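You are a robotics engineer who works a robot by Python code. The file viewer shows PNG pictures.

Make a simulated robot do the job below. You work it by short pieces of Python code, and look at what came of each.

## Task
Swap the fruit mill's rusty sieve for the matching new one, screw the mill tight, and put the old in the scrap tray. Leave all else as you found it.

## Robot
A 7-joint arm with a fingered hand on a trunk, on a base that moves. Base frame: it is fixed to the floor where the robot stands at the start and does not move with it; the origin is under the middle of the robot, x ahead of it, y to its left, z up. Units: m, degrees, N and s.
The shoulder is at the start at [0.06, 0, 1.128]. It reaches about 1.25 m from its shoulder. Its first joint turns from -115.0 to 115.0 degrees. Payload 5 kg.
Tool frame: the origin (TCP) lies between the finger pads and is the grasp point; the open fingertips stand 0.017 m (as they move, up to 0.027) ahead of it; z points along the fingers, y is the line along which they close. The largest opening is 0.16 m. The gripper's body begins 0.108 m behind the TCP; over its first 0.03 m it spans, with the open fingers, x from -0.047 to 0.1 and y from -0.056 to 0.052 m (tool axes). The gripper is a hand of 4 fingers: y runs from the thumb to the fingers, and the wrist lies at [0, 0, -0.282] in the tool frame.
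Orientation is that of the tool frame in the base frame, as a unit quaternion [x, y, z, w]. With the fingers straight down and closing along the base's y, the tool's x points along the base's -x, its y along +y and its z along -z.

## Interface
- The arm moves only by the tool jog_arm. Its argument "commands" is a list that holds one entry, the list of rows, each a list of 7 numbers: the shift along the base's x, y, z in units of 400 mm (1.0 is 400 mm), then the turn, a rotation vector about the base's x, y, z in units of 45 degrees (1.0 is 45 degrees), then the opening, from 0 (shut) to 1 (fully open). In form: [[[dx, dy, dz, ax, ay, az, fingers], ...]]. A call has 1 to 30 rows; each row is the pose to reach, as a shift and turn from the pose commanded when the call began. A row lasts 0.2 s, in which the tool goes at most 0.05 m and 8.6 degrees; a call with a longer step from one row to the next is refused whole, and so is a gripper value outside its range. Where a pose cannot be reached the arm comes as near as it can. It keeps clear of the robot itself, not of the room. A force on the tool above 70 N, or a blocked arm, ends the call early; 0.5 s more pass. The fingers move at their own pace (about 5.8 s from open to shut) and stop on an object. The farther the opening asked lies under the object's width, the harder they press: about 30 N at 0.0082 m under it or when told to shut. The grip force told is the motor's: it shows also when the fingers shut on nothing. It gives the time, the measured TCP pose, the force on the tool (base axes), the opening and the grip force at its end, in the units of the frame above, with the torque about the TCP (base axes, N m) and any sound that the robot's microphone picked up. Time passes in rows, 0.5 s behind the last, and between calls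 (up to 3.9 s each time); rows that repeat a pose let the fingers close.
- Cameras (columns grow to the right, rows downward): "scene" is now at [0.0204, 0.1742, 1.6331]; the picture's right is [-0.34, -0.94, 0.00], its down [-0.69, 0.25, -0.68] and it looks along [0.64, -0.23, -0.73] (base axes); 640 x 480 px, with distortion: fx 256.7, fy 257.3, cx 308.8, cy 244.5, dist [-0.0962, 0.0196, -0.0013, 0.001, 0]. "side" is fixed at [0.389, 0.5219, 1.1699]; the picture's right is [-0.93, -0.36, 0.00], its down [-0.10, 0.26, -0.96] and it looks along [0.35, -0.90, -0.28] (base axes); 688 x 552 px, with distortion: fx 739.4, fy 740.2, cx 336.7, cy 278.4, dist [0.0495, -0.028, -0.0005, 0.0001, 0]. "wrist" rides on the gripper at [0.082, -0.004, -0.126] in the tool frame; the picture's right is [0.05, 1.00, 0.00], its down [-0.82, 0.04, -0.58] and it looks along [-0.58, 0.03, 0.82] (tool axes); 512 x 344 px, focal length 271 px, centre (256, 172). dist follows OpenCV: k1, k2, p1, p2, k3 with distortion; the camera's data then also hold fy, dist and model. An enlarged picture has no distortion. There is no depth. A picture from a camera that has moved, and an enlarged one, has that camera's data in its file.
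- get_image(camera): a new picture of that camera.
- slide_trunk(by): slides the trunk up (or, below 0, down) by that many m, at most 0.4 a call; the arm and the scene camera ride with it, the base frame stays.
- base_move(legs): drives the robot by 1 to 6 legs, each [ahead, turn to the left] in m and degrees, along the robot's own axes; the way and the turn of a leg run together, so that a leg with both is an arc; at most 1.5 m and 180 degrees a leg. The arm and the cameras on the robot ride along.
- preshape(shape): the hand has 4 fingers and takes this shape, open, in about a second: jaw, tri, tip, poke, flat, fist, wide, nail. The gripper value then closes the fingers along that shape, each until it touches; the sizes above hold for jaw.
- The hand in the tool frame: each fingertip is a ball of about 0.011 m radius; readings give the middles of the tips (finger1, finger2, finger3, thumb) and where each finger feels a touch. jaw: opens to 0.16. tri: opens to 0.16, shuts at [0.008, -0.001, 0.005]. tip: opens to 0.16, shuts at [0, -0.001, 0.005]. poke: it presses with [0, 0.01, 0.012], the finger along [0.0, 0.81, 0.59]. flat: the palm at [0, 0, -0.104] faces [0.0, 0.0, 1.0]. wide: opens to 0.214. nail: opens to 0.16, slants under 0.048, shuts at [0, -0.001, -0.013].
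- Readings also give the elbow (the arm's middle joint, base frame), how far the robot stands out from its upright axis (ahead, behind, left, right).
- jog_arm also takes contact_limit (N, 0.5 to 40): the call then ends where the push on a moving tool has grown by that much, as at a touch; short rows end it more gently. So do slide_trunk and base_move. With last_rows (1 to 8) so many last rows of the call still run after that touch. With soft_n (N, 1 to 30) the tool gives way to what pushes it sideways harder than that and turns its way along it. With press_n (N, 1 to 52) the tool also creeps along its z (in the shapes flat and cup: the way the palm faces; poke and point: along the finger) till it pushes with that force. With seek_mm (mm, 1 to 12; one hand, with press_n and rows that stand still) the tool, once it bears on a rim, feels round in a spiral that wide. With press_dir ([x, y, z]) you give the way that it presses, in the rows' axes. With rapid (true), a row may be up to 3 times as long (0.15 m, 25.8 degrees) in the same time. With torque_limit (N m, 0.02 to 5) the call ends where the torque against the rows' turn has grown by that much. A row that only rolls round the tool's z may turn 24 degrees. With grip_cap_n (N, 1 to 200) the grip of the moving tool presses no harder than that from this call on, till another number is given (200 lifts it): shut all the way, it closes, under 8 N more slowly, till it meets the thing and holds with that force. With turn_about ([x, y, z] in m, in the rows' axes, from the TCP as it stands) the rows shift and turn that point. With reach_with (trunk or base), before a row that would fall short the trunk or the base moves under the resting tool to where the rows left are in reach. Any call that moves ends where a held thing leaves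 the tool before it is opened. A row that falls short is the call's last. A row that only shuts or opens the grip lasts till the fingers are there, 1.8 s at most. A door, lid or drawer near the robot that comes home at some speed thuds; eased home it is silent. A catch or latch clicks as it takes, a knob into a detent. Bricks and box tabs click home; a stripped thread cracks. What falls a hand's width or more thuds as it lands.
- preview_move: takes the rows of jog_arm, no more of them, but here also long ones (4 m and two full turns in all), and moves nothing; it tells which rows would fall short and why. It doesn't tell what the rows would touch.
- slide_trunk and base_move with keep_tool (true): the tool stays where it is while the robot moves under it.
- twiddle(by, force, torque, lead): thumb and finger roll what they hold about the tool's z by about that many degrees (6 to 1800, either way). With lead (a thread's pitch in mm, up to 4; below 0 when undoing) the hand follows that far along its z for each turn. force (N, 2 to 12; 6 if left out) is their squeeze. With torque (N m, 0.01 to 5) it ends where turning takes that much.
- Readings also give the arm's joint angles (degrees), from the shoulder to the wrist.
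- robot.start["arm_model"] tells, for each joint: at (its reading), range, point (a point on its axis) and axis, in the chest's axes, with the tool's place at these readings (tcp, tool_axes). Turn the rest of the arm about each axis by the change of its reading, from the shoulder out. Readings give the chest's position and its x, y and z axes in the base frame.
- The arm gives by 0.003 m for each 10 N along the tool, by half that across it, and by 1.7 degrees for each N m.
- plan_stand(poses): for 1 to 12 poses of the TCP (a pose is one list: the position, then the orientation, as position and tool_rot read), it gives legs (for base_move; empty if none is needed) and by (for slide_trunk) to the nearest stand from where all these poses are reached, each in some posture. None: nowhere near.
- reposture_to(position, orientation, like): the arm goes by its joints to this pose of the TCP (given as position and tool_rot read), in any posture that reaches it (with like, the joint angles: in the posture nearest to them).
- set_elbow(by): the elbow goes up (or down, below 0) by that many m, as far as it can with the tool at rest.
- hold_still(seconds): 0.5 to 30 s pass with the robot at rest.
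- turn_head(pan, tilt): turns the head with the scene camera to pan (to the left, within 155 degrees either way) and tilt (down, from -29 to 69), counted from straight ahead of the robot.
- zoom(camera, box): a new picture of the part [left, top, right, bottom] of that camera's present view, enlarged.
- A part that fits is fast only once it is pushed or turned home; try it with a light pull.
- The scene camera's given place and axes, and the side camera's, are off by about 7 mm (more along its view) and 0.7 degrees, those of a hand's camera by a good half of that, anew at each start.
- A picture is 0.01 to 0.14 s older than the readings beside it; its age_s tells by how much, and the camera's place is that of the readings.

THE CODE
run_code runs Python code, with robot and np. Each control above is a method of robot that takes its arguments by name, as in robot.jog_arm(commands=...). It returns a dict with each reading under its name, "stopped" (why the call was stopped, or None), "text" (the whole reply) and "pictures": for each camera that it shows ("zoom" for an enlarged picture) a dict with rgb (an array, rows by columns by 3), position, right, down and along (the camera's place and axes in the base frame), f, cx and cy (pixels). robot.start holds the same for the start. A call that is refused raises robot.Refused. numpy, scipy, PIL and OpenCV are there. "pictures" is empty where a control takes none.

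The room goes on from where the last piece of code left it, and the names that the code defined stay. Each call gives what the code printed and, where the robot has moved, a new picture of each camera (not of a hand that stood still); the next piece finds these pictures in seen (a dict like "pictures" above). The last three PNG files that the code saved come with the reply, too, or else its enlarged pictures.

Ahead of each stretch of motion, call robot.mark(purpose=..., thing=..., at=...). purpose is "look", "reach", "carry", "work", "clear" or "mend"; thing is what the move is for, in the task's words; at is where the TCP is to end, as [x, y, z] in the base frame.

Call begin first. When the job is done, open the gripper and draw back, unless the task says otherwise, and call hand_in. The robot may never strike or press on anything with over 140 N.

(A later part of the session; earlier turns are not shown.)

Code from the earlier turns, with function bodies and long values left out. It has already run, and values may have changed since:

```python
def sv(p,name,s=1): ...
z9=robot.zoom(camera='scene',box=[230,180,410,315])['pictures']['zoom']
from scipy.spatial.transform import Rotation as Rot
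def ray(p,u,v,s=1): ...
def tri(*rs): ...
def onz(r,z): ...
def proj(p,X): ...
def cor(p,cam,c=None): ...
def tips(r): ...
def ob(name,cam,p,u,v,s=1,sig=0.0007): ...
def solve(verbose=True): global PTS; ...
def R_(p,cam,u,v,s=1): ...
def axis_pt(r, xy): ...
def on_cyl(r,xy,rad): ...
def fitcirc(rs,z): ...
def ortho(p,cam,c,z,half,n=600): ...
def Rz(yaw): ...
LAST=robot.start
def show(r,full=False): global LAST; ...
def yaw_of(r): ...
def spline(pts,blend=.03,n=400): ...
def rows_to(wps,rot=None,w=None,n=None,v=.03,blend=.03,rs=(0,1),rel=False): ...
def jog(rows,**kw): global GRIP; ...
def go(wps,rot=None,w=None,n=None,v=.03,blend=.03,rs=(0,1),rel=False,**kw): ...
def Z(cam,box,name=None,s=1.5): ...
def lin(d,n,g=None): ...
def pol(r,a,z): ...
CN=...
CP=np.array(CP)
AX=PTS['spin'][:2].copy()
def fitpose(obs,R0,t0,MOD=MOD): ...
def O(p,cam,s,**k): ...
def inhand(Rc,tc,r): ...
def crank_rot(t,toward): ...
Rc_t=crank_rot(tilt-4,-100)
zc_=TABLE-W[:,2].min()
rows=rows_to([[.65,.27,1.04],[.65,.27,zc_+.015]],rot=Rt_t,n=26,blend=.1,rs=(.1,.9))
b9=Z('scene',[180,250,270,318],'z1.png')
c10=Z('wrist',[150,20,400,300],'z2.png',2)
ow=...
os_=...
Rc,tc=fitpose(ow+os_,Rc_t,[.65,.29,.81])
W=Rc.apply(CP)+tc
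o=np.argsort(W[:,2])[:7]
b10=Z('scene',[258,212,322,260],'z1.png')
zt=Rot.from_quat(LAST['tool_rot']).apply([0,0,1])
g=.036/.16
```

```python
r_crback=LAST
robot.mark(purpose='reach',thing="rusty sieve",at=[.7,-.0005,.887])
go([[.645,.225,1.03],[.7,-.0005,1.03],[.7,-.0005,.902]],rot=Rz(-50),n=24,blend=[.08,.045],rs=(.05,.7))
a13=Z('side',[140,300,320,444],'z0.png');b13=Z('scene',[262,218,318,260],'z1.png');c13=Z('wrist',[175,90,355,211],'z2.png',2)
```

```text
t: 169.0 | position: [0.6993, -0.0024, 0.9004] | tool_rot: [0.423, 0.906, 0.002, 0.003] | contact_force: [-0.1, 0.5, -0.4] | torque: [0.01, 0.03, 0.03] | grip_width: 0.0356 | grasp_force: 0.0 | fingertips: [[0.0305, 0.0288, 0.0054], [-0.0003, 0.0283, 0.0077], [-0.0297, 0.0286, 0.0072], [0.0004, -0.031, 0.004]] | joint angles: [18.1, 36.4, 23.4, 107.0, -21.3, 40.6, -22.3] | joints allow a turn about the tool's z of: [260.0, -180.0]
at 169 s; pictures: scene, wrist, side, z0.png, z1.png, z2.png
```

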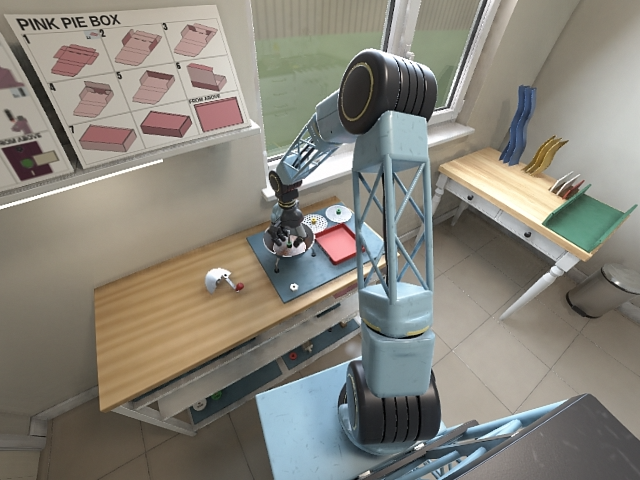

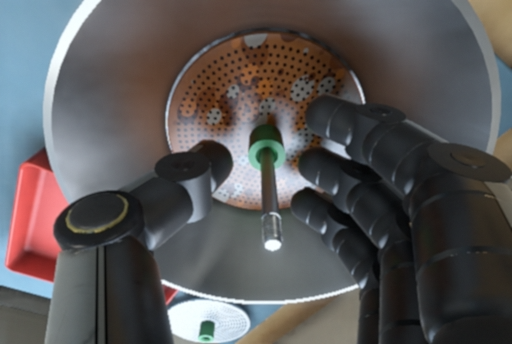

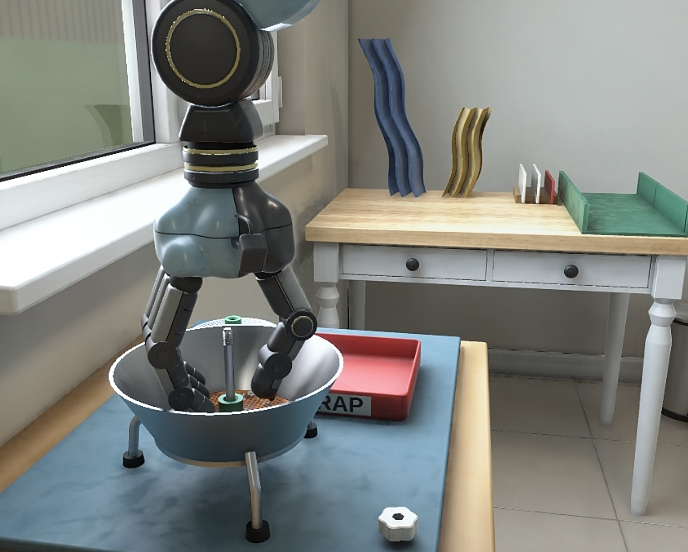

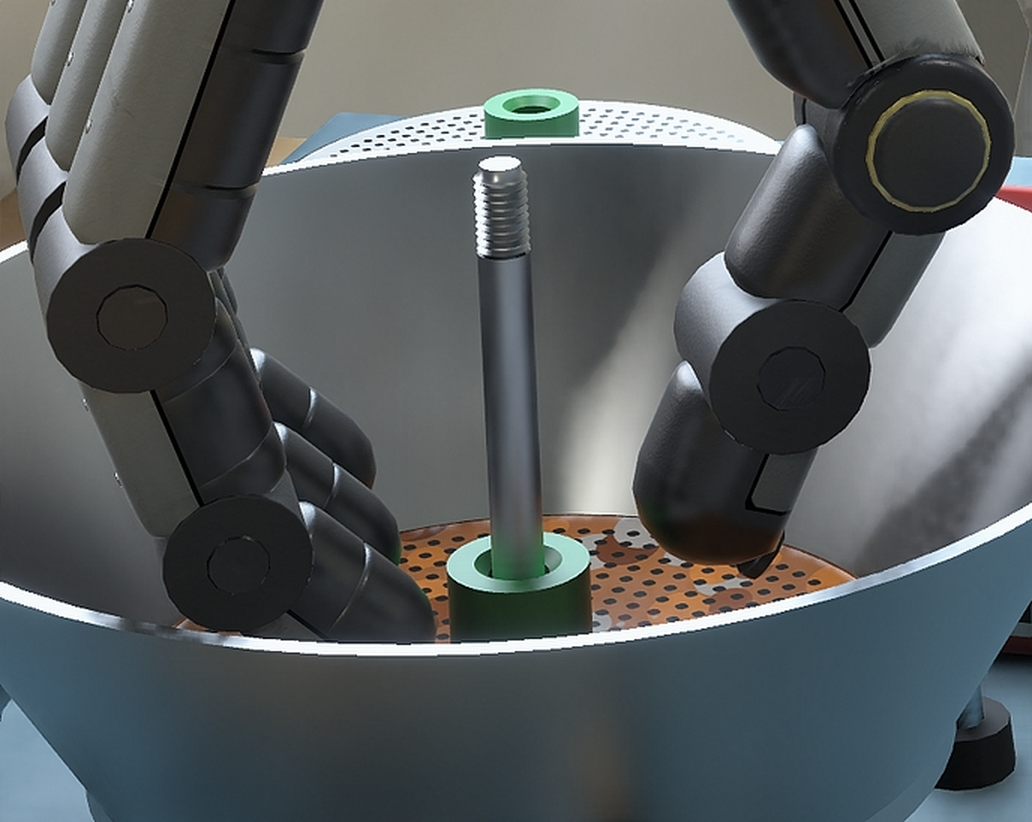

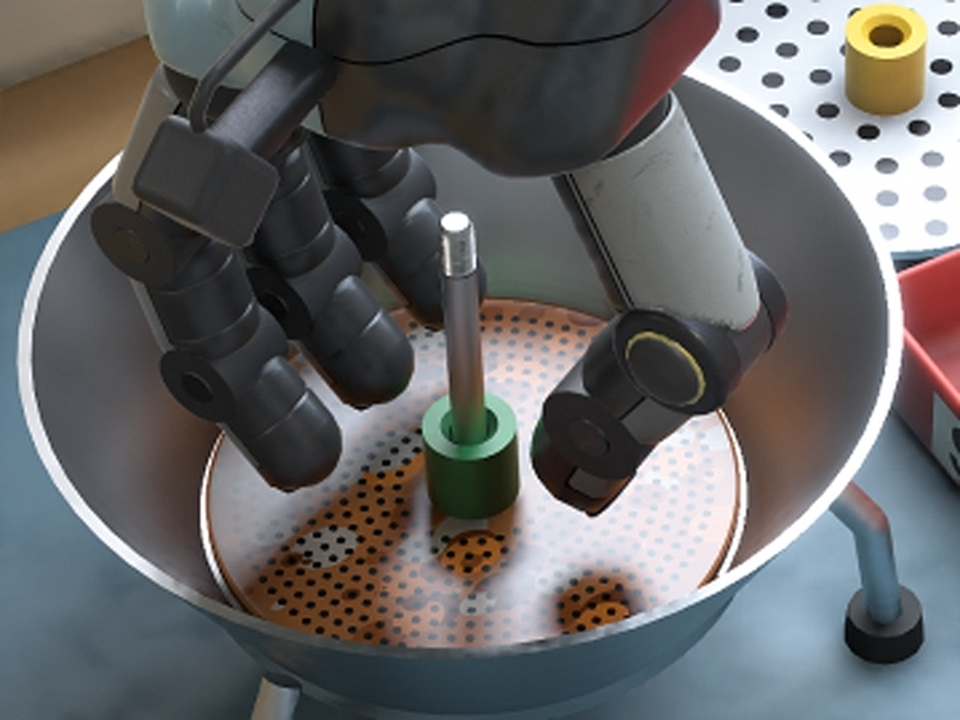

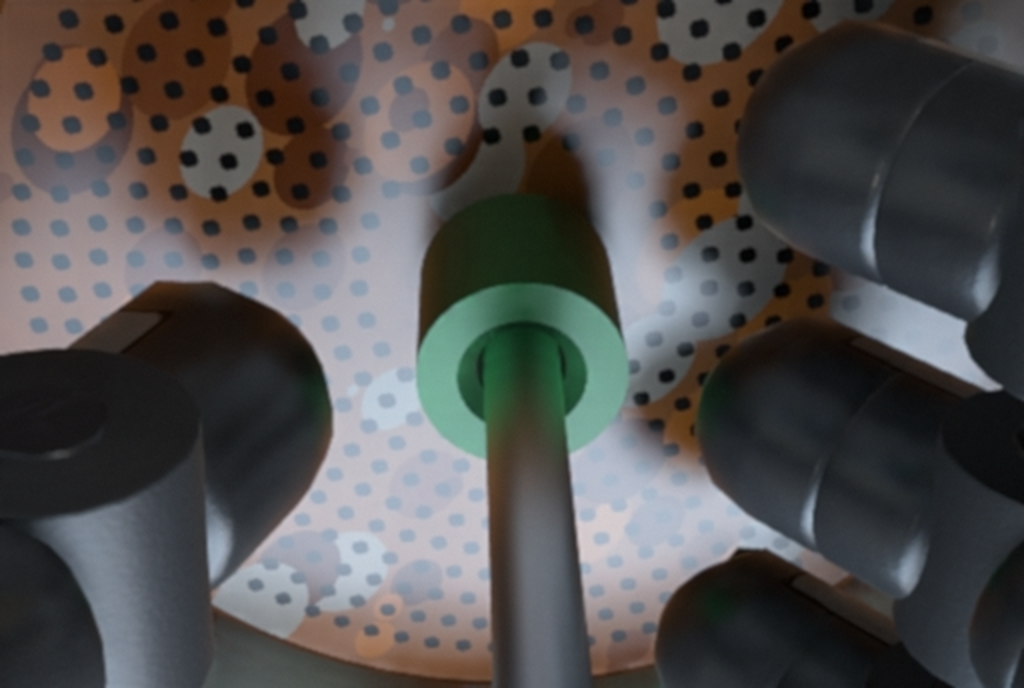

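```python
print(onz(R_(c13,'wrist',522,374,2),.8875),on_cyl(R_(c13,'wrist',512,193,2),AX,.011))
jog(lin([-.0004,.0008,-.0135],6),contact_limit=3)
jog([[0,0,0,0,0,0,0]],grip_cap_n=18)
r_old=LAST
a14=Z('side',[140,300,320,444],'z0.png');c14=Z('wrist',[130,10,410,280],'z2.png',2)
```

```text
[ 0.7001 -0.0016  0.8875] [0.6915 0.0066 0.8696]
t: 170.5 | position: [0.701, -0.001, 0.8868] | tool_rot: [0.425, 0.905, 0.0, 0.002] | contact_force: [-0.5, 0.2, 0.3] | torque: [0.02, 0.03, -0.01] | grip_width: 0.0356 | grasp_force: 0.0 | fingertips: [[0.0305, 0.0288, 0.0054], [-0.0003, 0.0283, 0.0077], [-0.0297, 0.0286, 0.0072], [0.0004, -0.031, 0.004]] | joint angles: [17.6, 37.4, 22.8, 107.1, -21.8, 39.5, -21.9] | joints allow a turn about the tool's z of: [260.0, -180.0]
t: 172.8 | position: [0.6987, -0.0015, 0.8878] | tool_rot: [0.425, 0.905, 0.001, 0.003] | contact_force: [-1.8, -1.4, 0.9] | mean force: [-0.44, -0.22, -0.02] | torque: [0.06, -0.08, 0.03] | grip_width: 0.0099 | grasp_force: 18.0 | fingertips: [[0.0295, 0.0017, 0.003], [0.0004, 0.0212, 0.006], [-0.0298, 0.0, 0.0029], [-0.0005, -0.0176, 0.0029]] | touch: [-, [-0.001, 0.0131, 0.0057], -, [0.0008, -0.0079, 0.0034]] | joint angles: [17.7, 37.3, 22.8, 107.3, -21.8, 39.3, -21.9] | joints allow a turn about the tool's z of: [260.0, -180.0]
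at 173 s; pictures: scene, wrist, side, z0.png, z2.png
```

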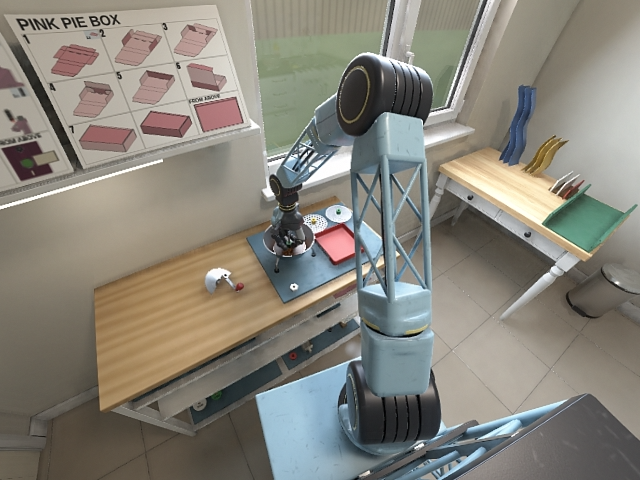

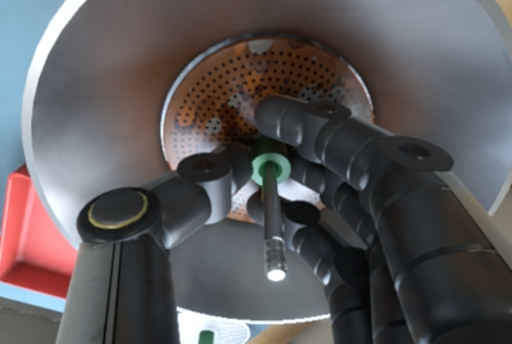

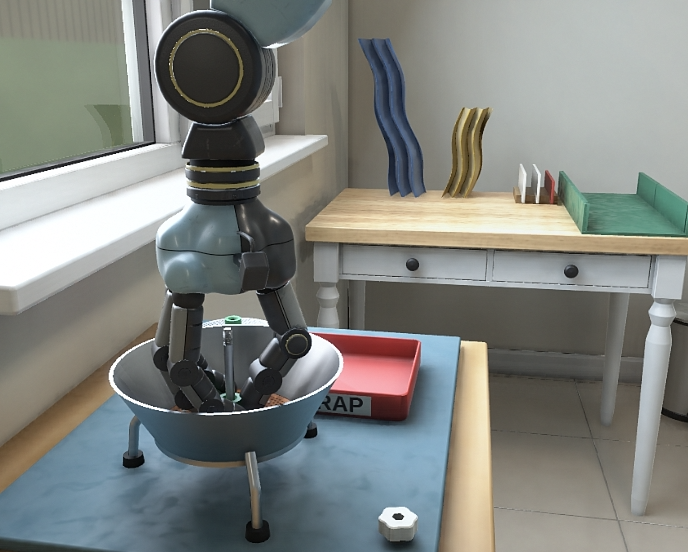

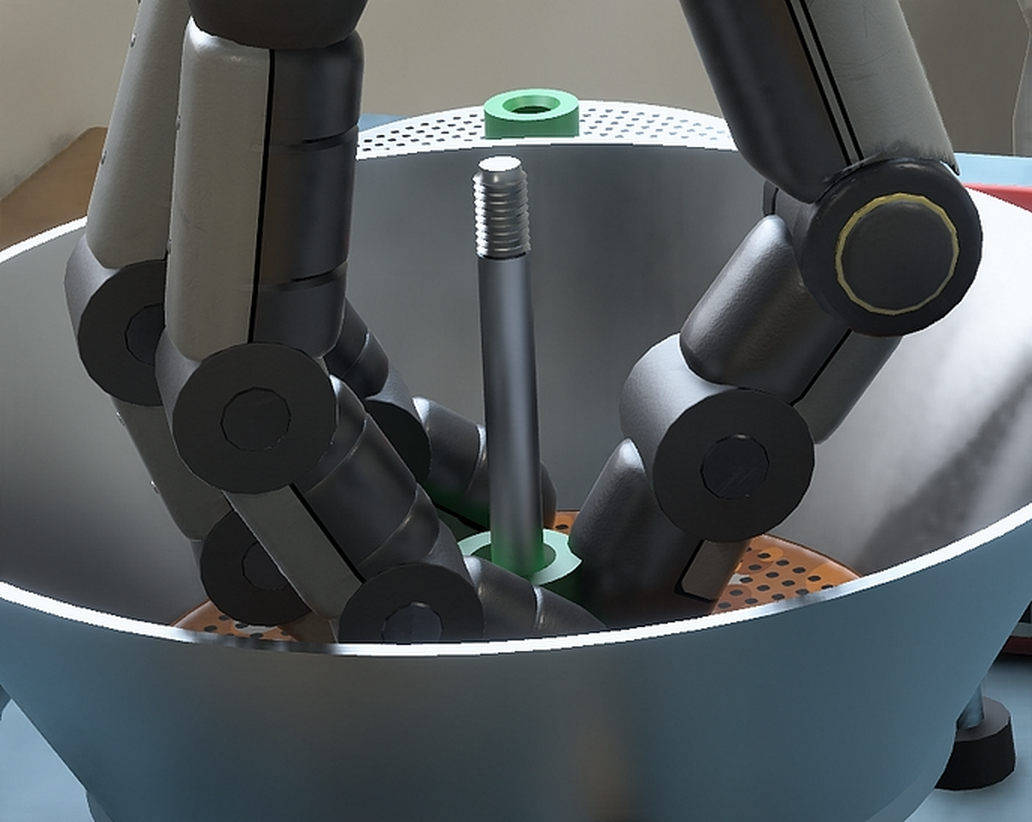

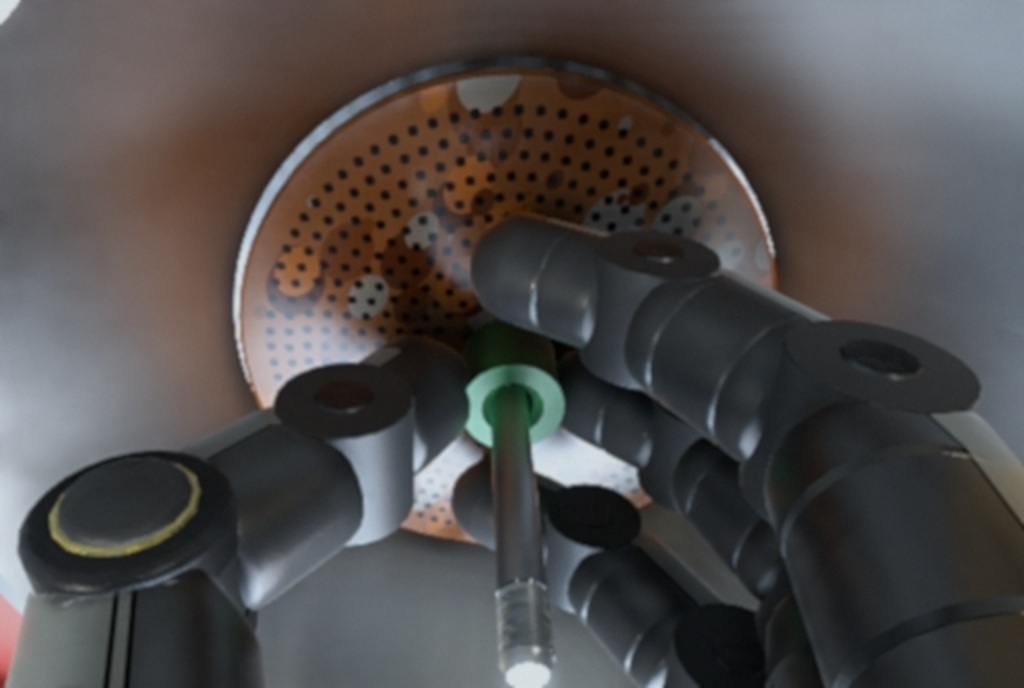

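```python
robot.mark(purpose='carry',thing="rusty sieve",at=[.699,-.0015,1.008])
jog(lin([-.0004,-.0002,.12],24),contact_limit=8)
r_oldup=LAST
a15=Z('side',[130,210,330,370],'z0.png');c15=Z('wrist',[130,10,410,280],'z2.png',2)
print([onz(R_(z9,'scene',*a,1.5),.8425) for a in [(597,231),(722,354),(555,436),(449,289)]])
```

```text
t: 178.0 | position: [0.6999, -0.0005, 1.0059] | tool_rot: [0.425, 0.905, 0.0, 0.002] | contact_force: [1.3, 0.0, -0.9] | torque: [-0.04, -0.01, 0.02] | grip_width: 0.0063 | grasp_force: 18.0 | fingertips: [[0.0301, -0.0002, 0.0023], [0.0004, 0.0212, 0.006], [-0.0291, -0.002, 0.0023], [-0.0001, -0.0169, 0.0033]] | touch: [-, [-0.0007, 0.014, 0.0074], -, [0.0016, -0.007, 0.0045]] | joint angles: [20.6, 28.4, 26.6, 104.2, -16.0, 50.8, -26.5] | joints allow a turn about the tool's z of: [260.0, -180.0]
[array([ 0.7821, -0.2777,  0.8425]), array([ 0.6161, -0.31  ,  0.8425]), array([ 0.5833, -0.1501,  0.8425]), array([ 0.7575, -0.1305,  0.8425])]
at 178 s; pictures: scene, wrist, side, z0.png, z2.png
```

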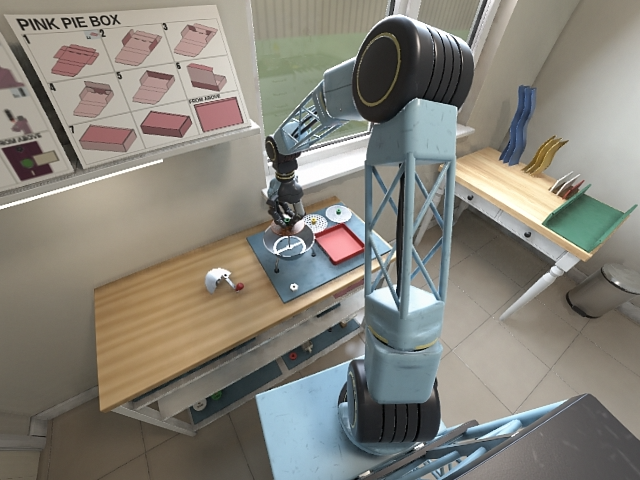

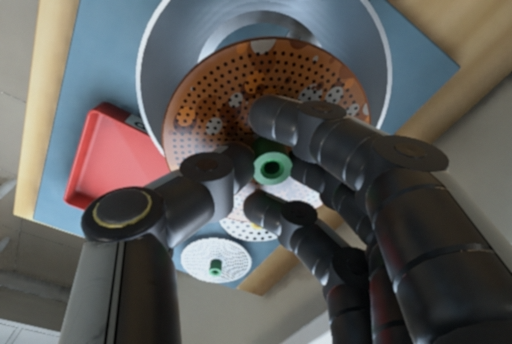

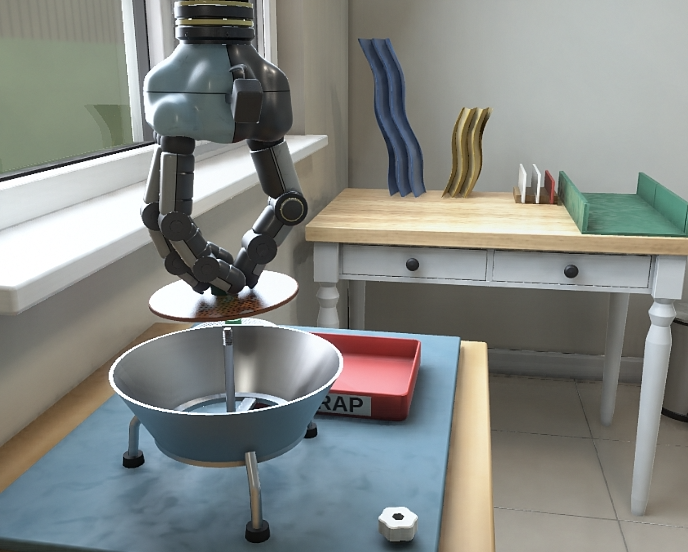

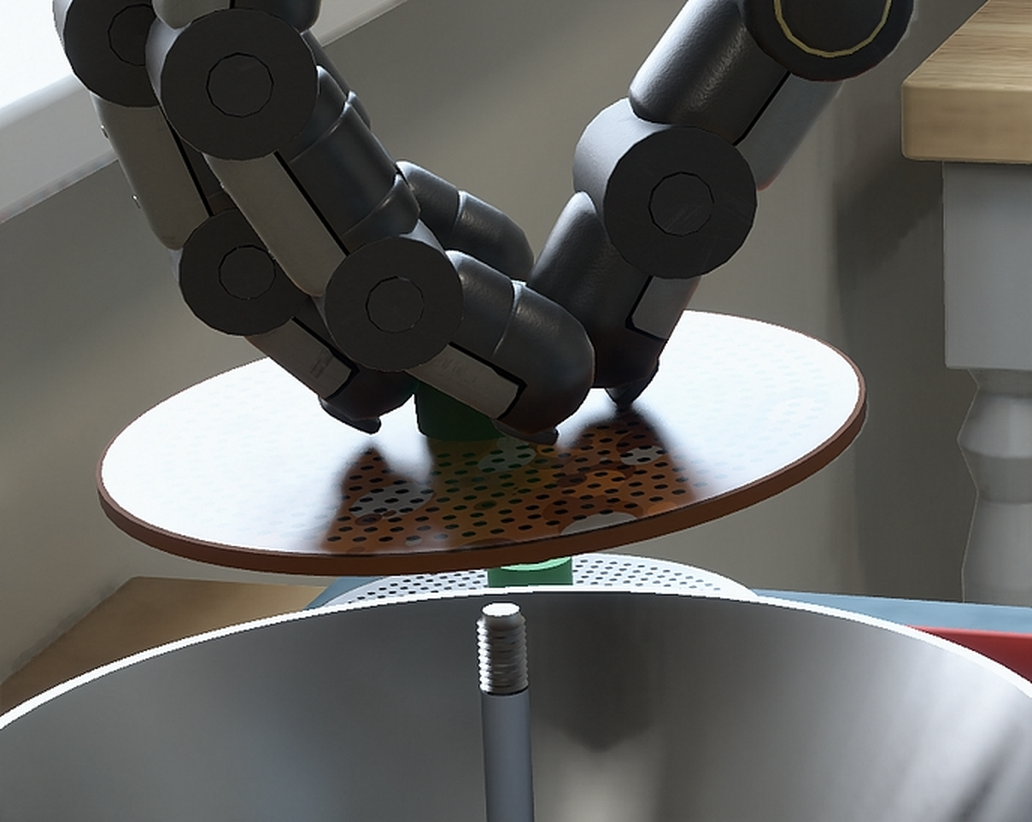

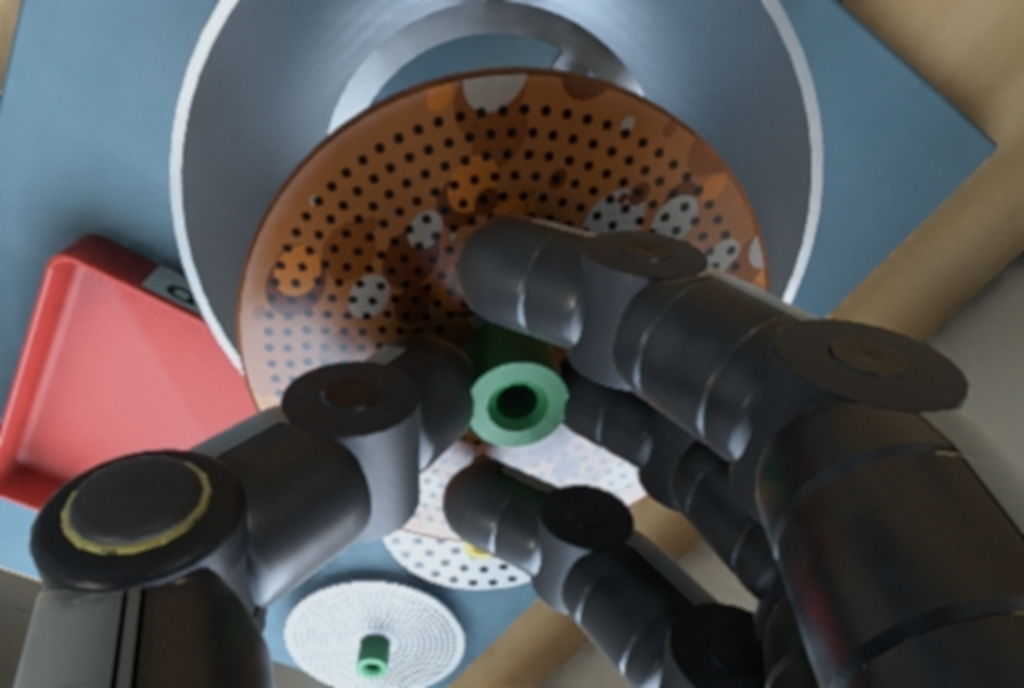

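```python
def RT(yaw,t=4): return Rot.from_euler('z',yaw,degrees=True)*Rot.from_euler('x',t,degrees=True)*Rot.from_quat([0,1,0,0])
robot.mark(purpose='carry',thing="rusty sieve",at=[.683,-.215,.851])
go([[.683,-.215,1.012],[.683,-.215,.862]],rot=RT(-15),n=18,blend=.06,rs=(.05,.8))
jog(lin([0,0,-.018],10),contact_limit=2.5)
a16=Z('side',[280,280,440,408],'z0.png');b16=Z('scene',[262,218,318,260],'z1.png')
```

```text
t: 181.9 | position: [0.6828, -0.2149, 0.8616] | tool_rot: [0.131, 0.991, 0.034, 0.003] | contact_force: [-0.6, 0.2, -0.9] | torque: [0.02, 0.03, -0.01] | grip_width: 0.0063 | grasp_force: 18.3 | fingertips: [[0.0301, -0.0002, 0.0023], [0.0004, 0.0212, 0.006], [-0.0291, -0.002, 0.0023], [-0.0001, -0.0166, 0.0034]] | touch: [-, [-0.0012, 0.0132, 0.0071], -, [0.001, -0.0083, 0.0043]] | joint angles: [42.8, 43.0, 29.9, 103.7, -24.9, 40.6, -75.4] | joints allow a turn about the tool's z of: [320.0, -120.0]
t: 184.4 | position: [0.6834, -0.2148, 0.845] | tool_rot: [0.131, 0.991, 0.034, 0.003] | contact_force: [0.3, 0.5, -0.9] | torque: [0.0, 0.01, 0.01] | grip_width: 0.0063 | grasp_force: 17.4 | fingertips: [[0.0301, -0.0002, 0.0023], [0.0004, 0.0212, 0.006], [-0.0291, -0.002, 0.0023], [-0.0001, -0.0166, 0.0034]] | touch: [-, [-0.0007, 0.0127, 0.0073], -, [0.0007, -0.0087, 0.0035]] | joint angles: [42.2, 44.4, 28.9, 103.7, -25.7, 39.1, -75.0] | joints allow a turn about the tool's z of: [320.0, -120.0]
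at 184 s; pictures: scene, wrist, side, z0.png, z1.png
```

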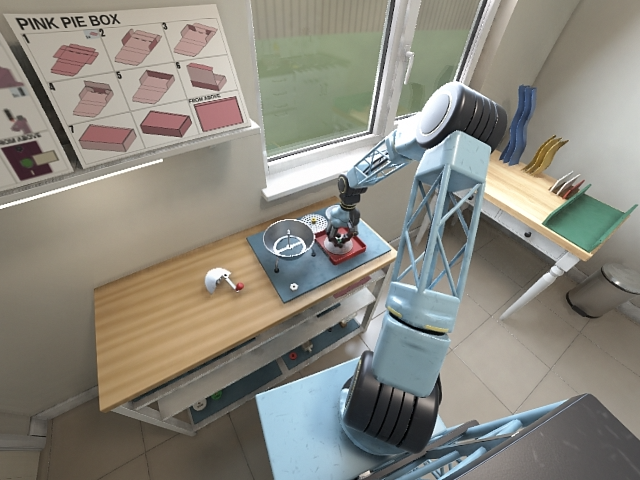

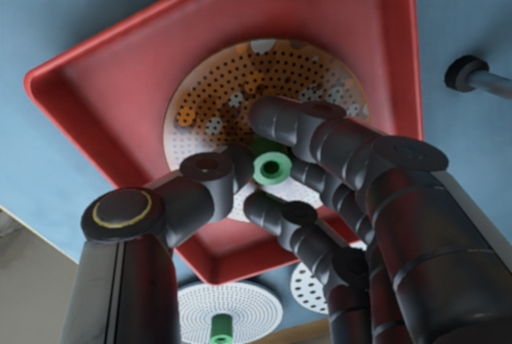

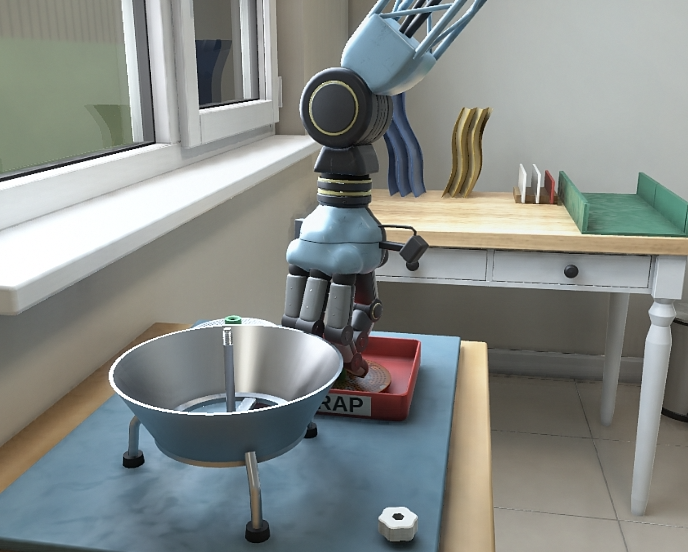

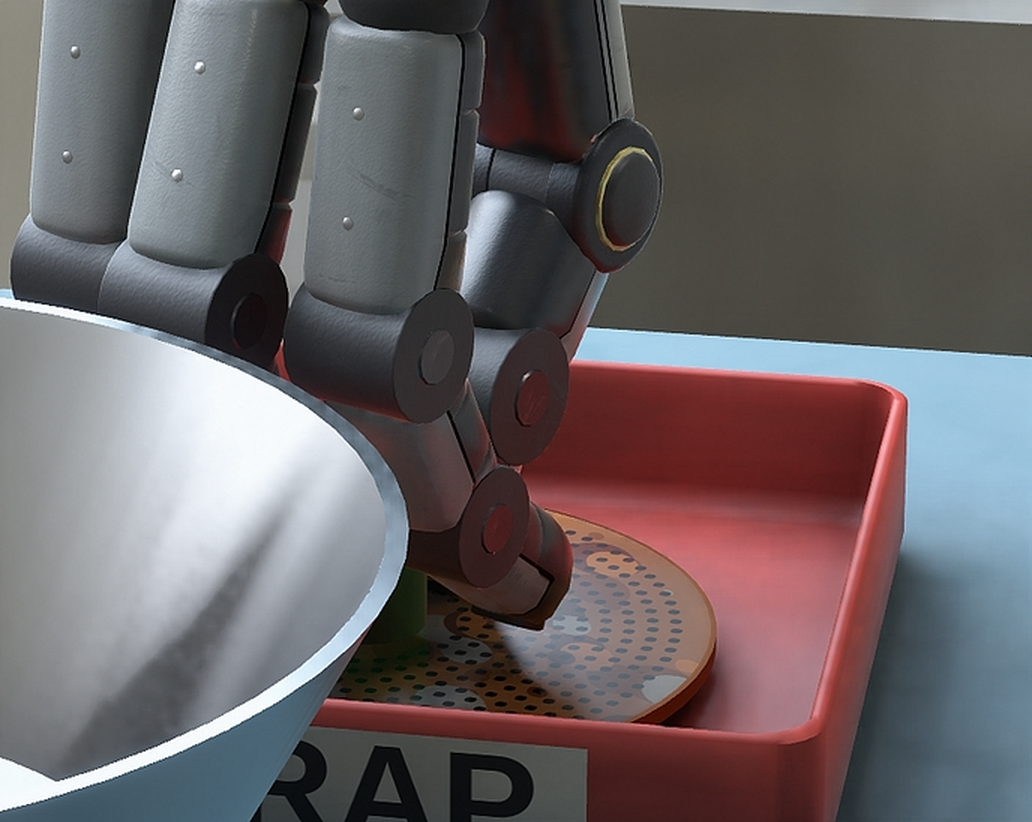

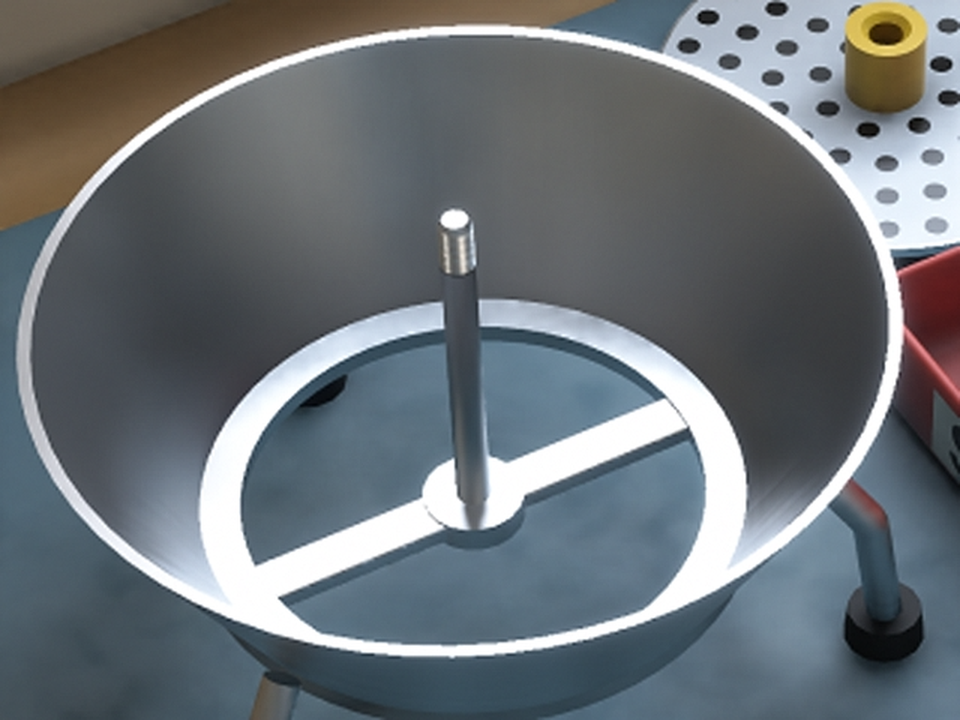

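```python
robot.mark(purpose='carry',thing="rusty sieve",at=[.683,-.215,.839])
r=jog(lin([0,0,-.012],7),contact_limit=2.5)
c17=Z('wrist',[160,255,292,344],'z2.png',2)
```

```text
t: 185.9 | position: [0.6821, -0.2149, 0.8411] | tool_rot: [0.131, 0.991, 0.034, 0.003] | contact_force: [-0.5, 0.5, 1.4] | torque: [-0.02, 0.0, -0.01] | grip_width: 0.0064 | grasp_force: 17.9 | fingertips: [[0.0301, -0.0002, 0.0023], [0.0004, 0.0212, 0.006], [-0.0291, -0.002, 0.0023], [0.0002, -0.0169, 0.0031]] | touch: [-, [-0.0013, 0.0125, 0.0055], -, [0.0008, -0.0075, 0.0045]] | joint angles: [42.1, 44.7, 28.7, 103.8, -25.8, 38.7, -74.9] | joints allow a turn about the tool's z of: [320.0, -120.0] | stopped in row 5: the force on the tool changed by as much as was asked; the commanded pose now lies on the row's line, as far along as the tool got
at 186 s; pictures: scene, wrist, side, z2.png
```

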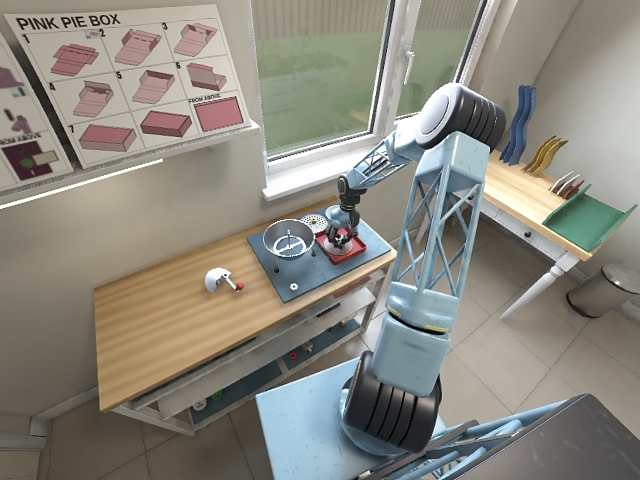

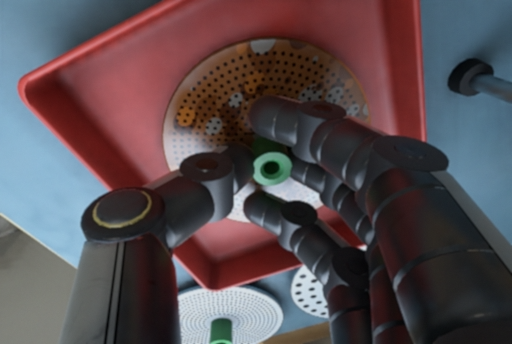

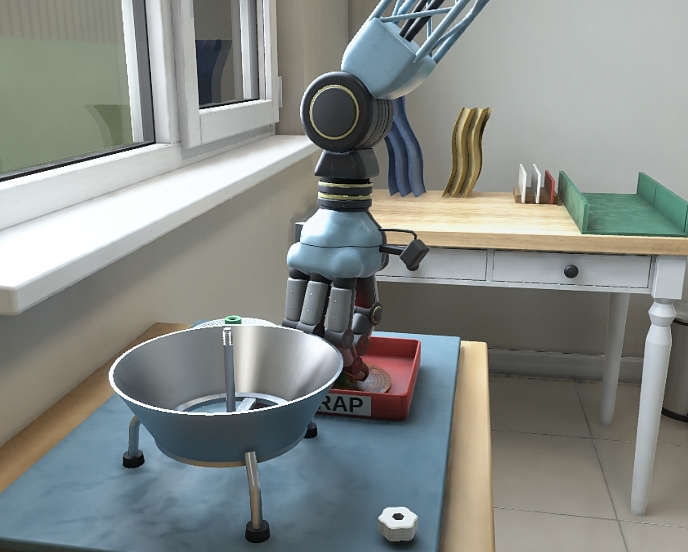

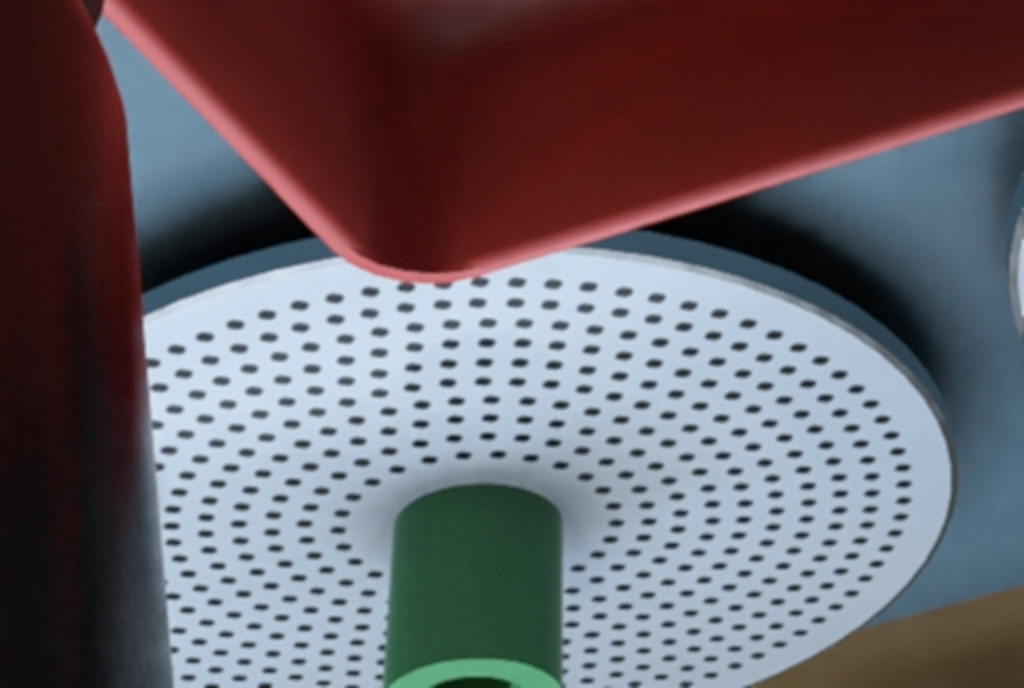

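```python
robot.mark(purpose='clear',thing="rusty sieve",at=[.683,-.215,.842])
jog([[0,0,.0005/.4,0,0,0,.036/.16]])
G=PTS['green'];p=LAST['position']
robot.mark(purpose='reach',thing="matching new sieve",at=[float(G[0]),float(G[1])-.0015,.848])
go([[p[0],p[1],.91],[G[0],G[1]-.0015,.91],[G[0],G[1]-.0015,.868]],rot=RT(0),n=15,blend=.04,rs=(.15,.8))
c18=Z('wrist',[175,90,355,211],'z2.png',2);b18=Z('scene',[310,180,370,225],'z1.png');a18=Z('side',[170,240,290,336],'z0.png')
```

```text
t: 187.6 | position: [0.6839, -0.2155, 0.8417] | tool_rot: [0.13, 0.991, 0.034, 0.003] | contact_force: [1.2, 0.7, 4.0] | torque: [-0.08, 0.0, 0.03] | grip_width: 0.0383 | grasp_force: 0.1 | fingertips: [[0.0298, 0.0278, 0.0057], [-0.0003, 0.0305, 0.0059], [-0.0301, 0.028, 0.007], [-0.0004, -0.0331, 0.0039]] | touch: [-, -, -, [-0.0018, -0.0367, 0.0191]] | joint angles: [42.0, 44.6, 28.7, 103.8, -25.9, 38.8, -74.9] | joints allow a turn about the tool's z of: [320.0, -120.0]
t: 190.9 | position: [0.8636, -0.2959, 0.8688] | tool_rot: [0.0, 0.999, 0.037, 0.001] | contact_force: [0.3, -0.8, -1.5] | torque: [-0.01, 0.04, -0.01] | grip_width: 0.0343 | grasp_force: 0.0 | fingertips: [[0.0298, 0.0278, 0.0057], [0.0001, 0.0283, 0.0055], [-0.0301, 0.028, 0.007], [0.0002, -0.0305, 0.0041]] | joint angles: [37.0, 61.9, 31.9, 63.3, -26.9, 63.1, -97.2] | joints allow a turn about the tool's z of: [310.0, -90.0]
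at 191 s; pictures: scene, wrist, side, z2.png, z1.png, z0.png
```

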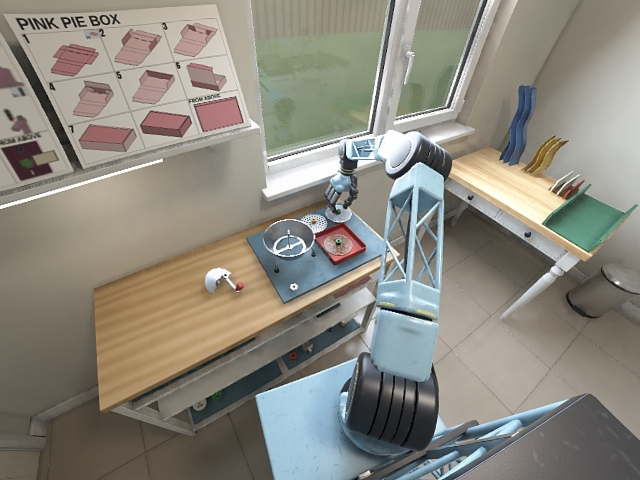

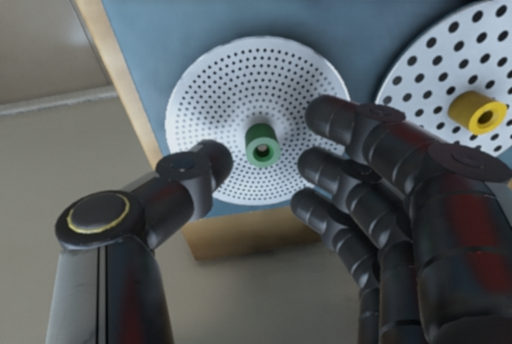

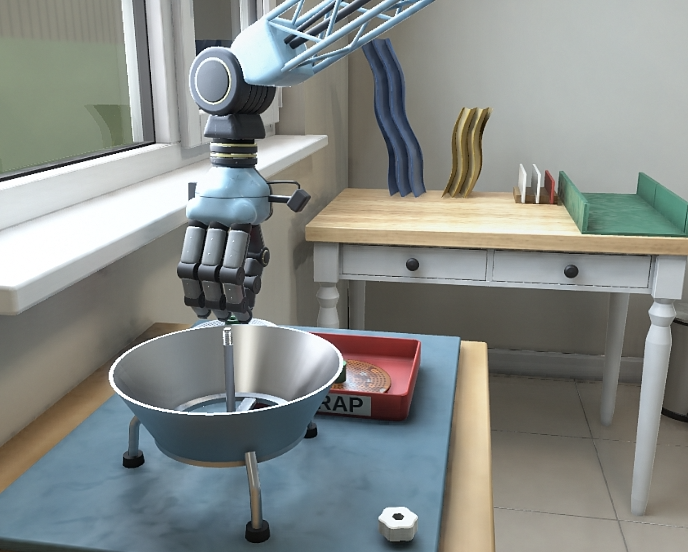

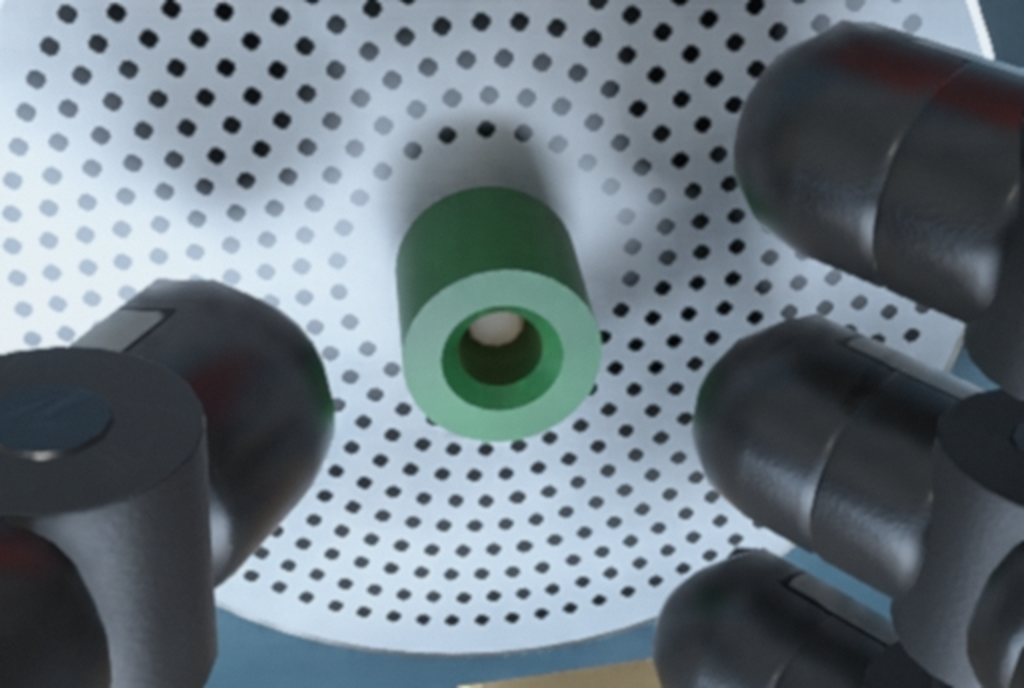

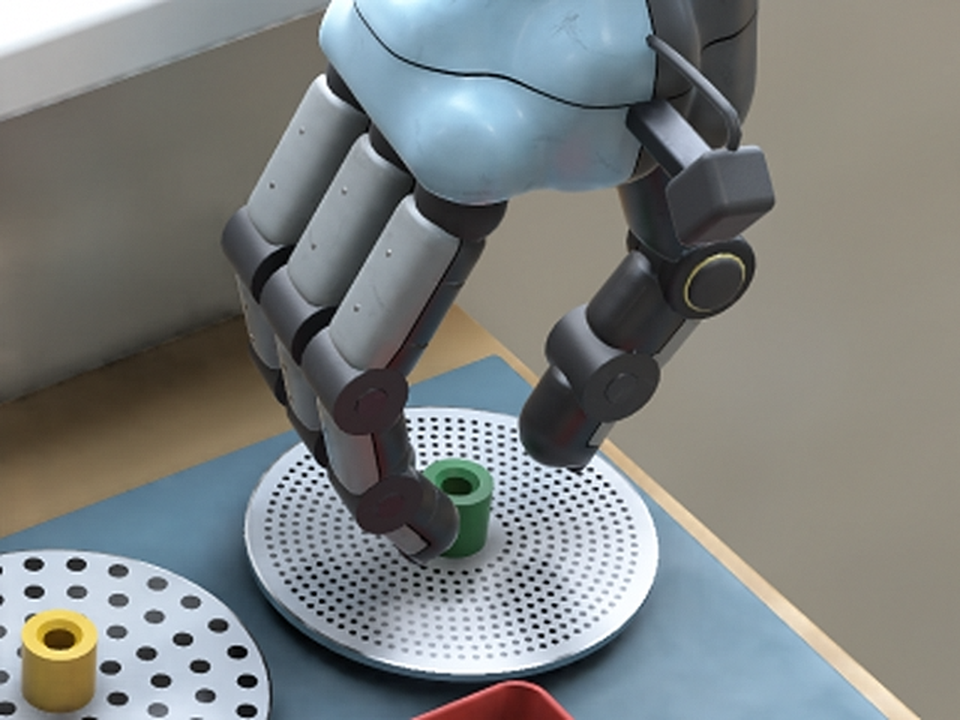

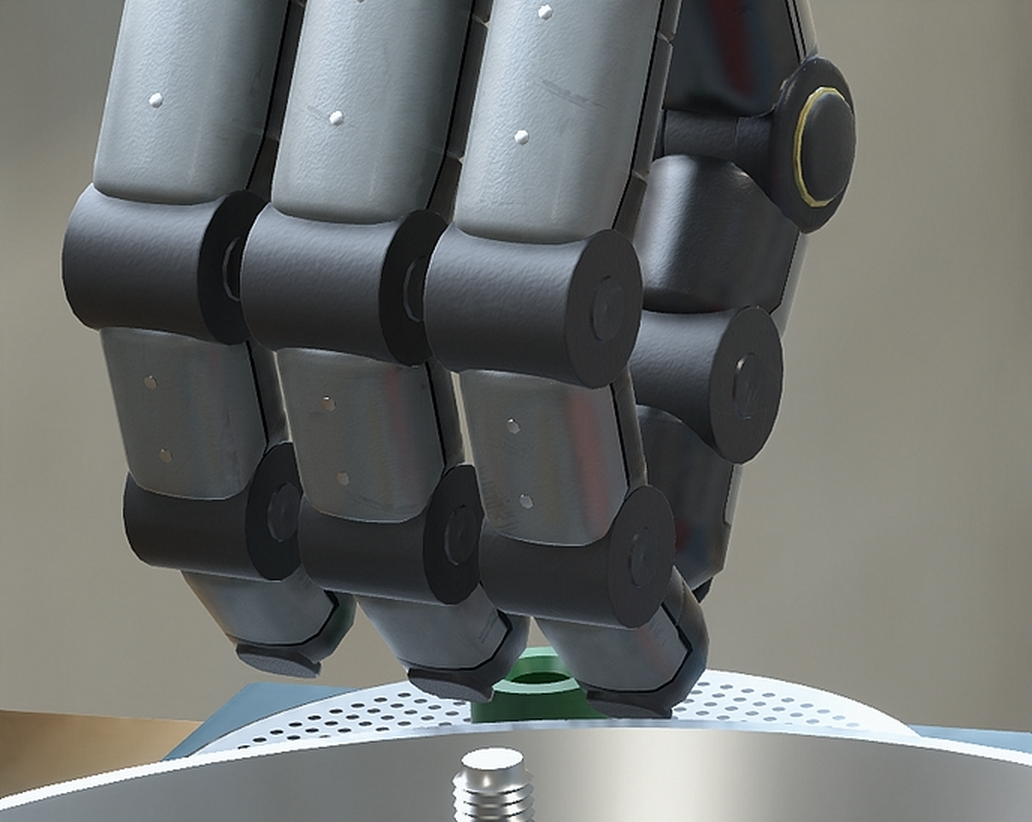

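```python
ob('green','wrist',c18,502,357,2,.0005);solve(False);G=PTS['green'];print(G,PTS['spin'],onz(R_(c18,'wrist',502,357,2),G[2]),on_cyl(R_(c18,'wrist',488,186,2),G[:2],.011))
go([[G[0],G[1]-.0015,G[2]-.0012]],rot=RT(0,2),w=.029,n=7,contact_limit=3)
jog([[0,0,0,0,0,0,0]],grip_cap_n=18)
r_new=LAST
c19=Z('wrist',[130,10,410,280],'z2.png',2);b19=Z('scene',[310,185,370,230],'z1.png')
```

```text
[ 0.8641 -0.2949  0.8472] [ 0.6997 -0.0008  0.953 ] [ 0.8641 -0.295   0.8472] [ 0.8532 -0.2955  0.8279]
t: 192.8 | position: [0.8631, -0.2953, 0.8455] | tool_rot: [-0.001, 1.0, 0.017, 0.0] | contact_force: [-0.4, -0.8, -0.2] | torque: [0.01, -0.02, -0.04] | grip_width: 0.0294 | grasp_force: 0.1 | fingertips: [[0.0306, 0.025, 0.0062], [-0.0006, 0.0252, 0.0058], [-0.0299, 0.0246, 0.0063], [-0.0007, -0.0274, 0.0037]] | joint angles: [35.6, 62.7, 30.1, 64.1, -28.6, 60.8, -95.6] | joints allow a turn about the tool's z of: [310.0, -90.0]
t: 194.9 | position: [0.8644, -0.2971, 0.8457] | tool_rot: [-0.001, 1.0, 0.018, 0.0] | contact_force: [0.0, -2.6, -0.4] | mean force: [0.21, -0.36, 0.06] | torque: [-0.01, 0.0, -0.01] | grip_width: 0.0097 | grasp_force: 18.1 | fingertips: [[0.0306, 0.0024, 0.0029], [-0.0005, 0.0214, 0.0067], [-0.0305, 0.0, 0.0021], [-0.0007, -0.0173, 0.0026]] | touch: [-, [-0.0001, 0.0143, 0.0061], -, [-0.0014, -0.0081, 0.0045]] | joint angles: [35.7, 62.7, 30.2, 64.1, -28.6, 60.8, -95.6] | joints allow a turn about the tool's z of: [310.0, -90.0]
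at 195 s; pictures: scene, wrist, side, z2.png, z1.png
```

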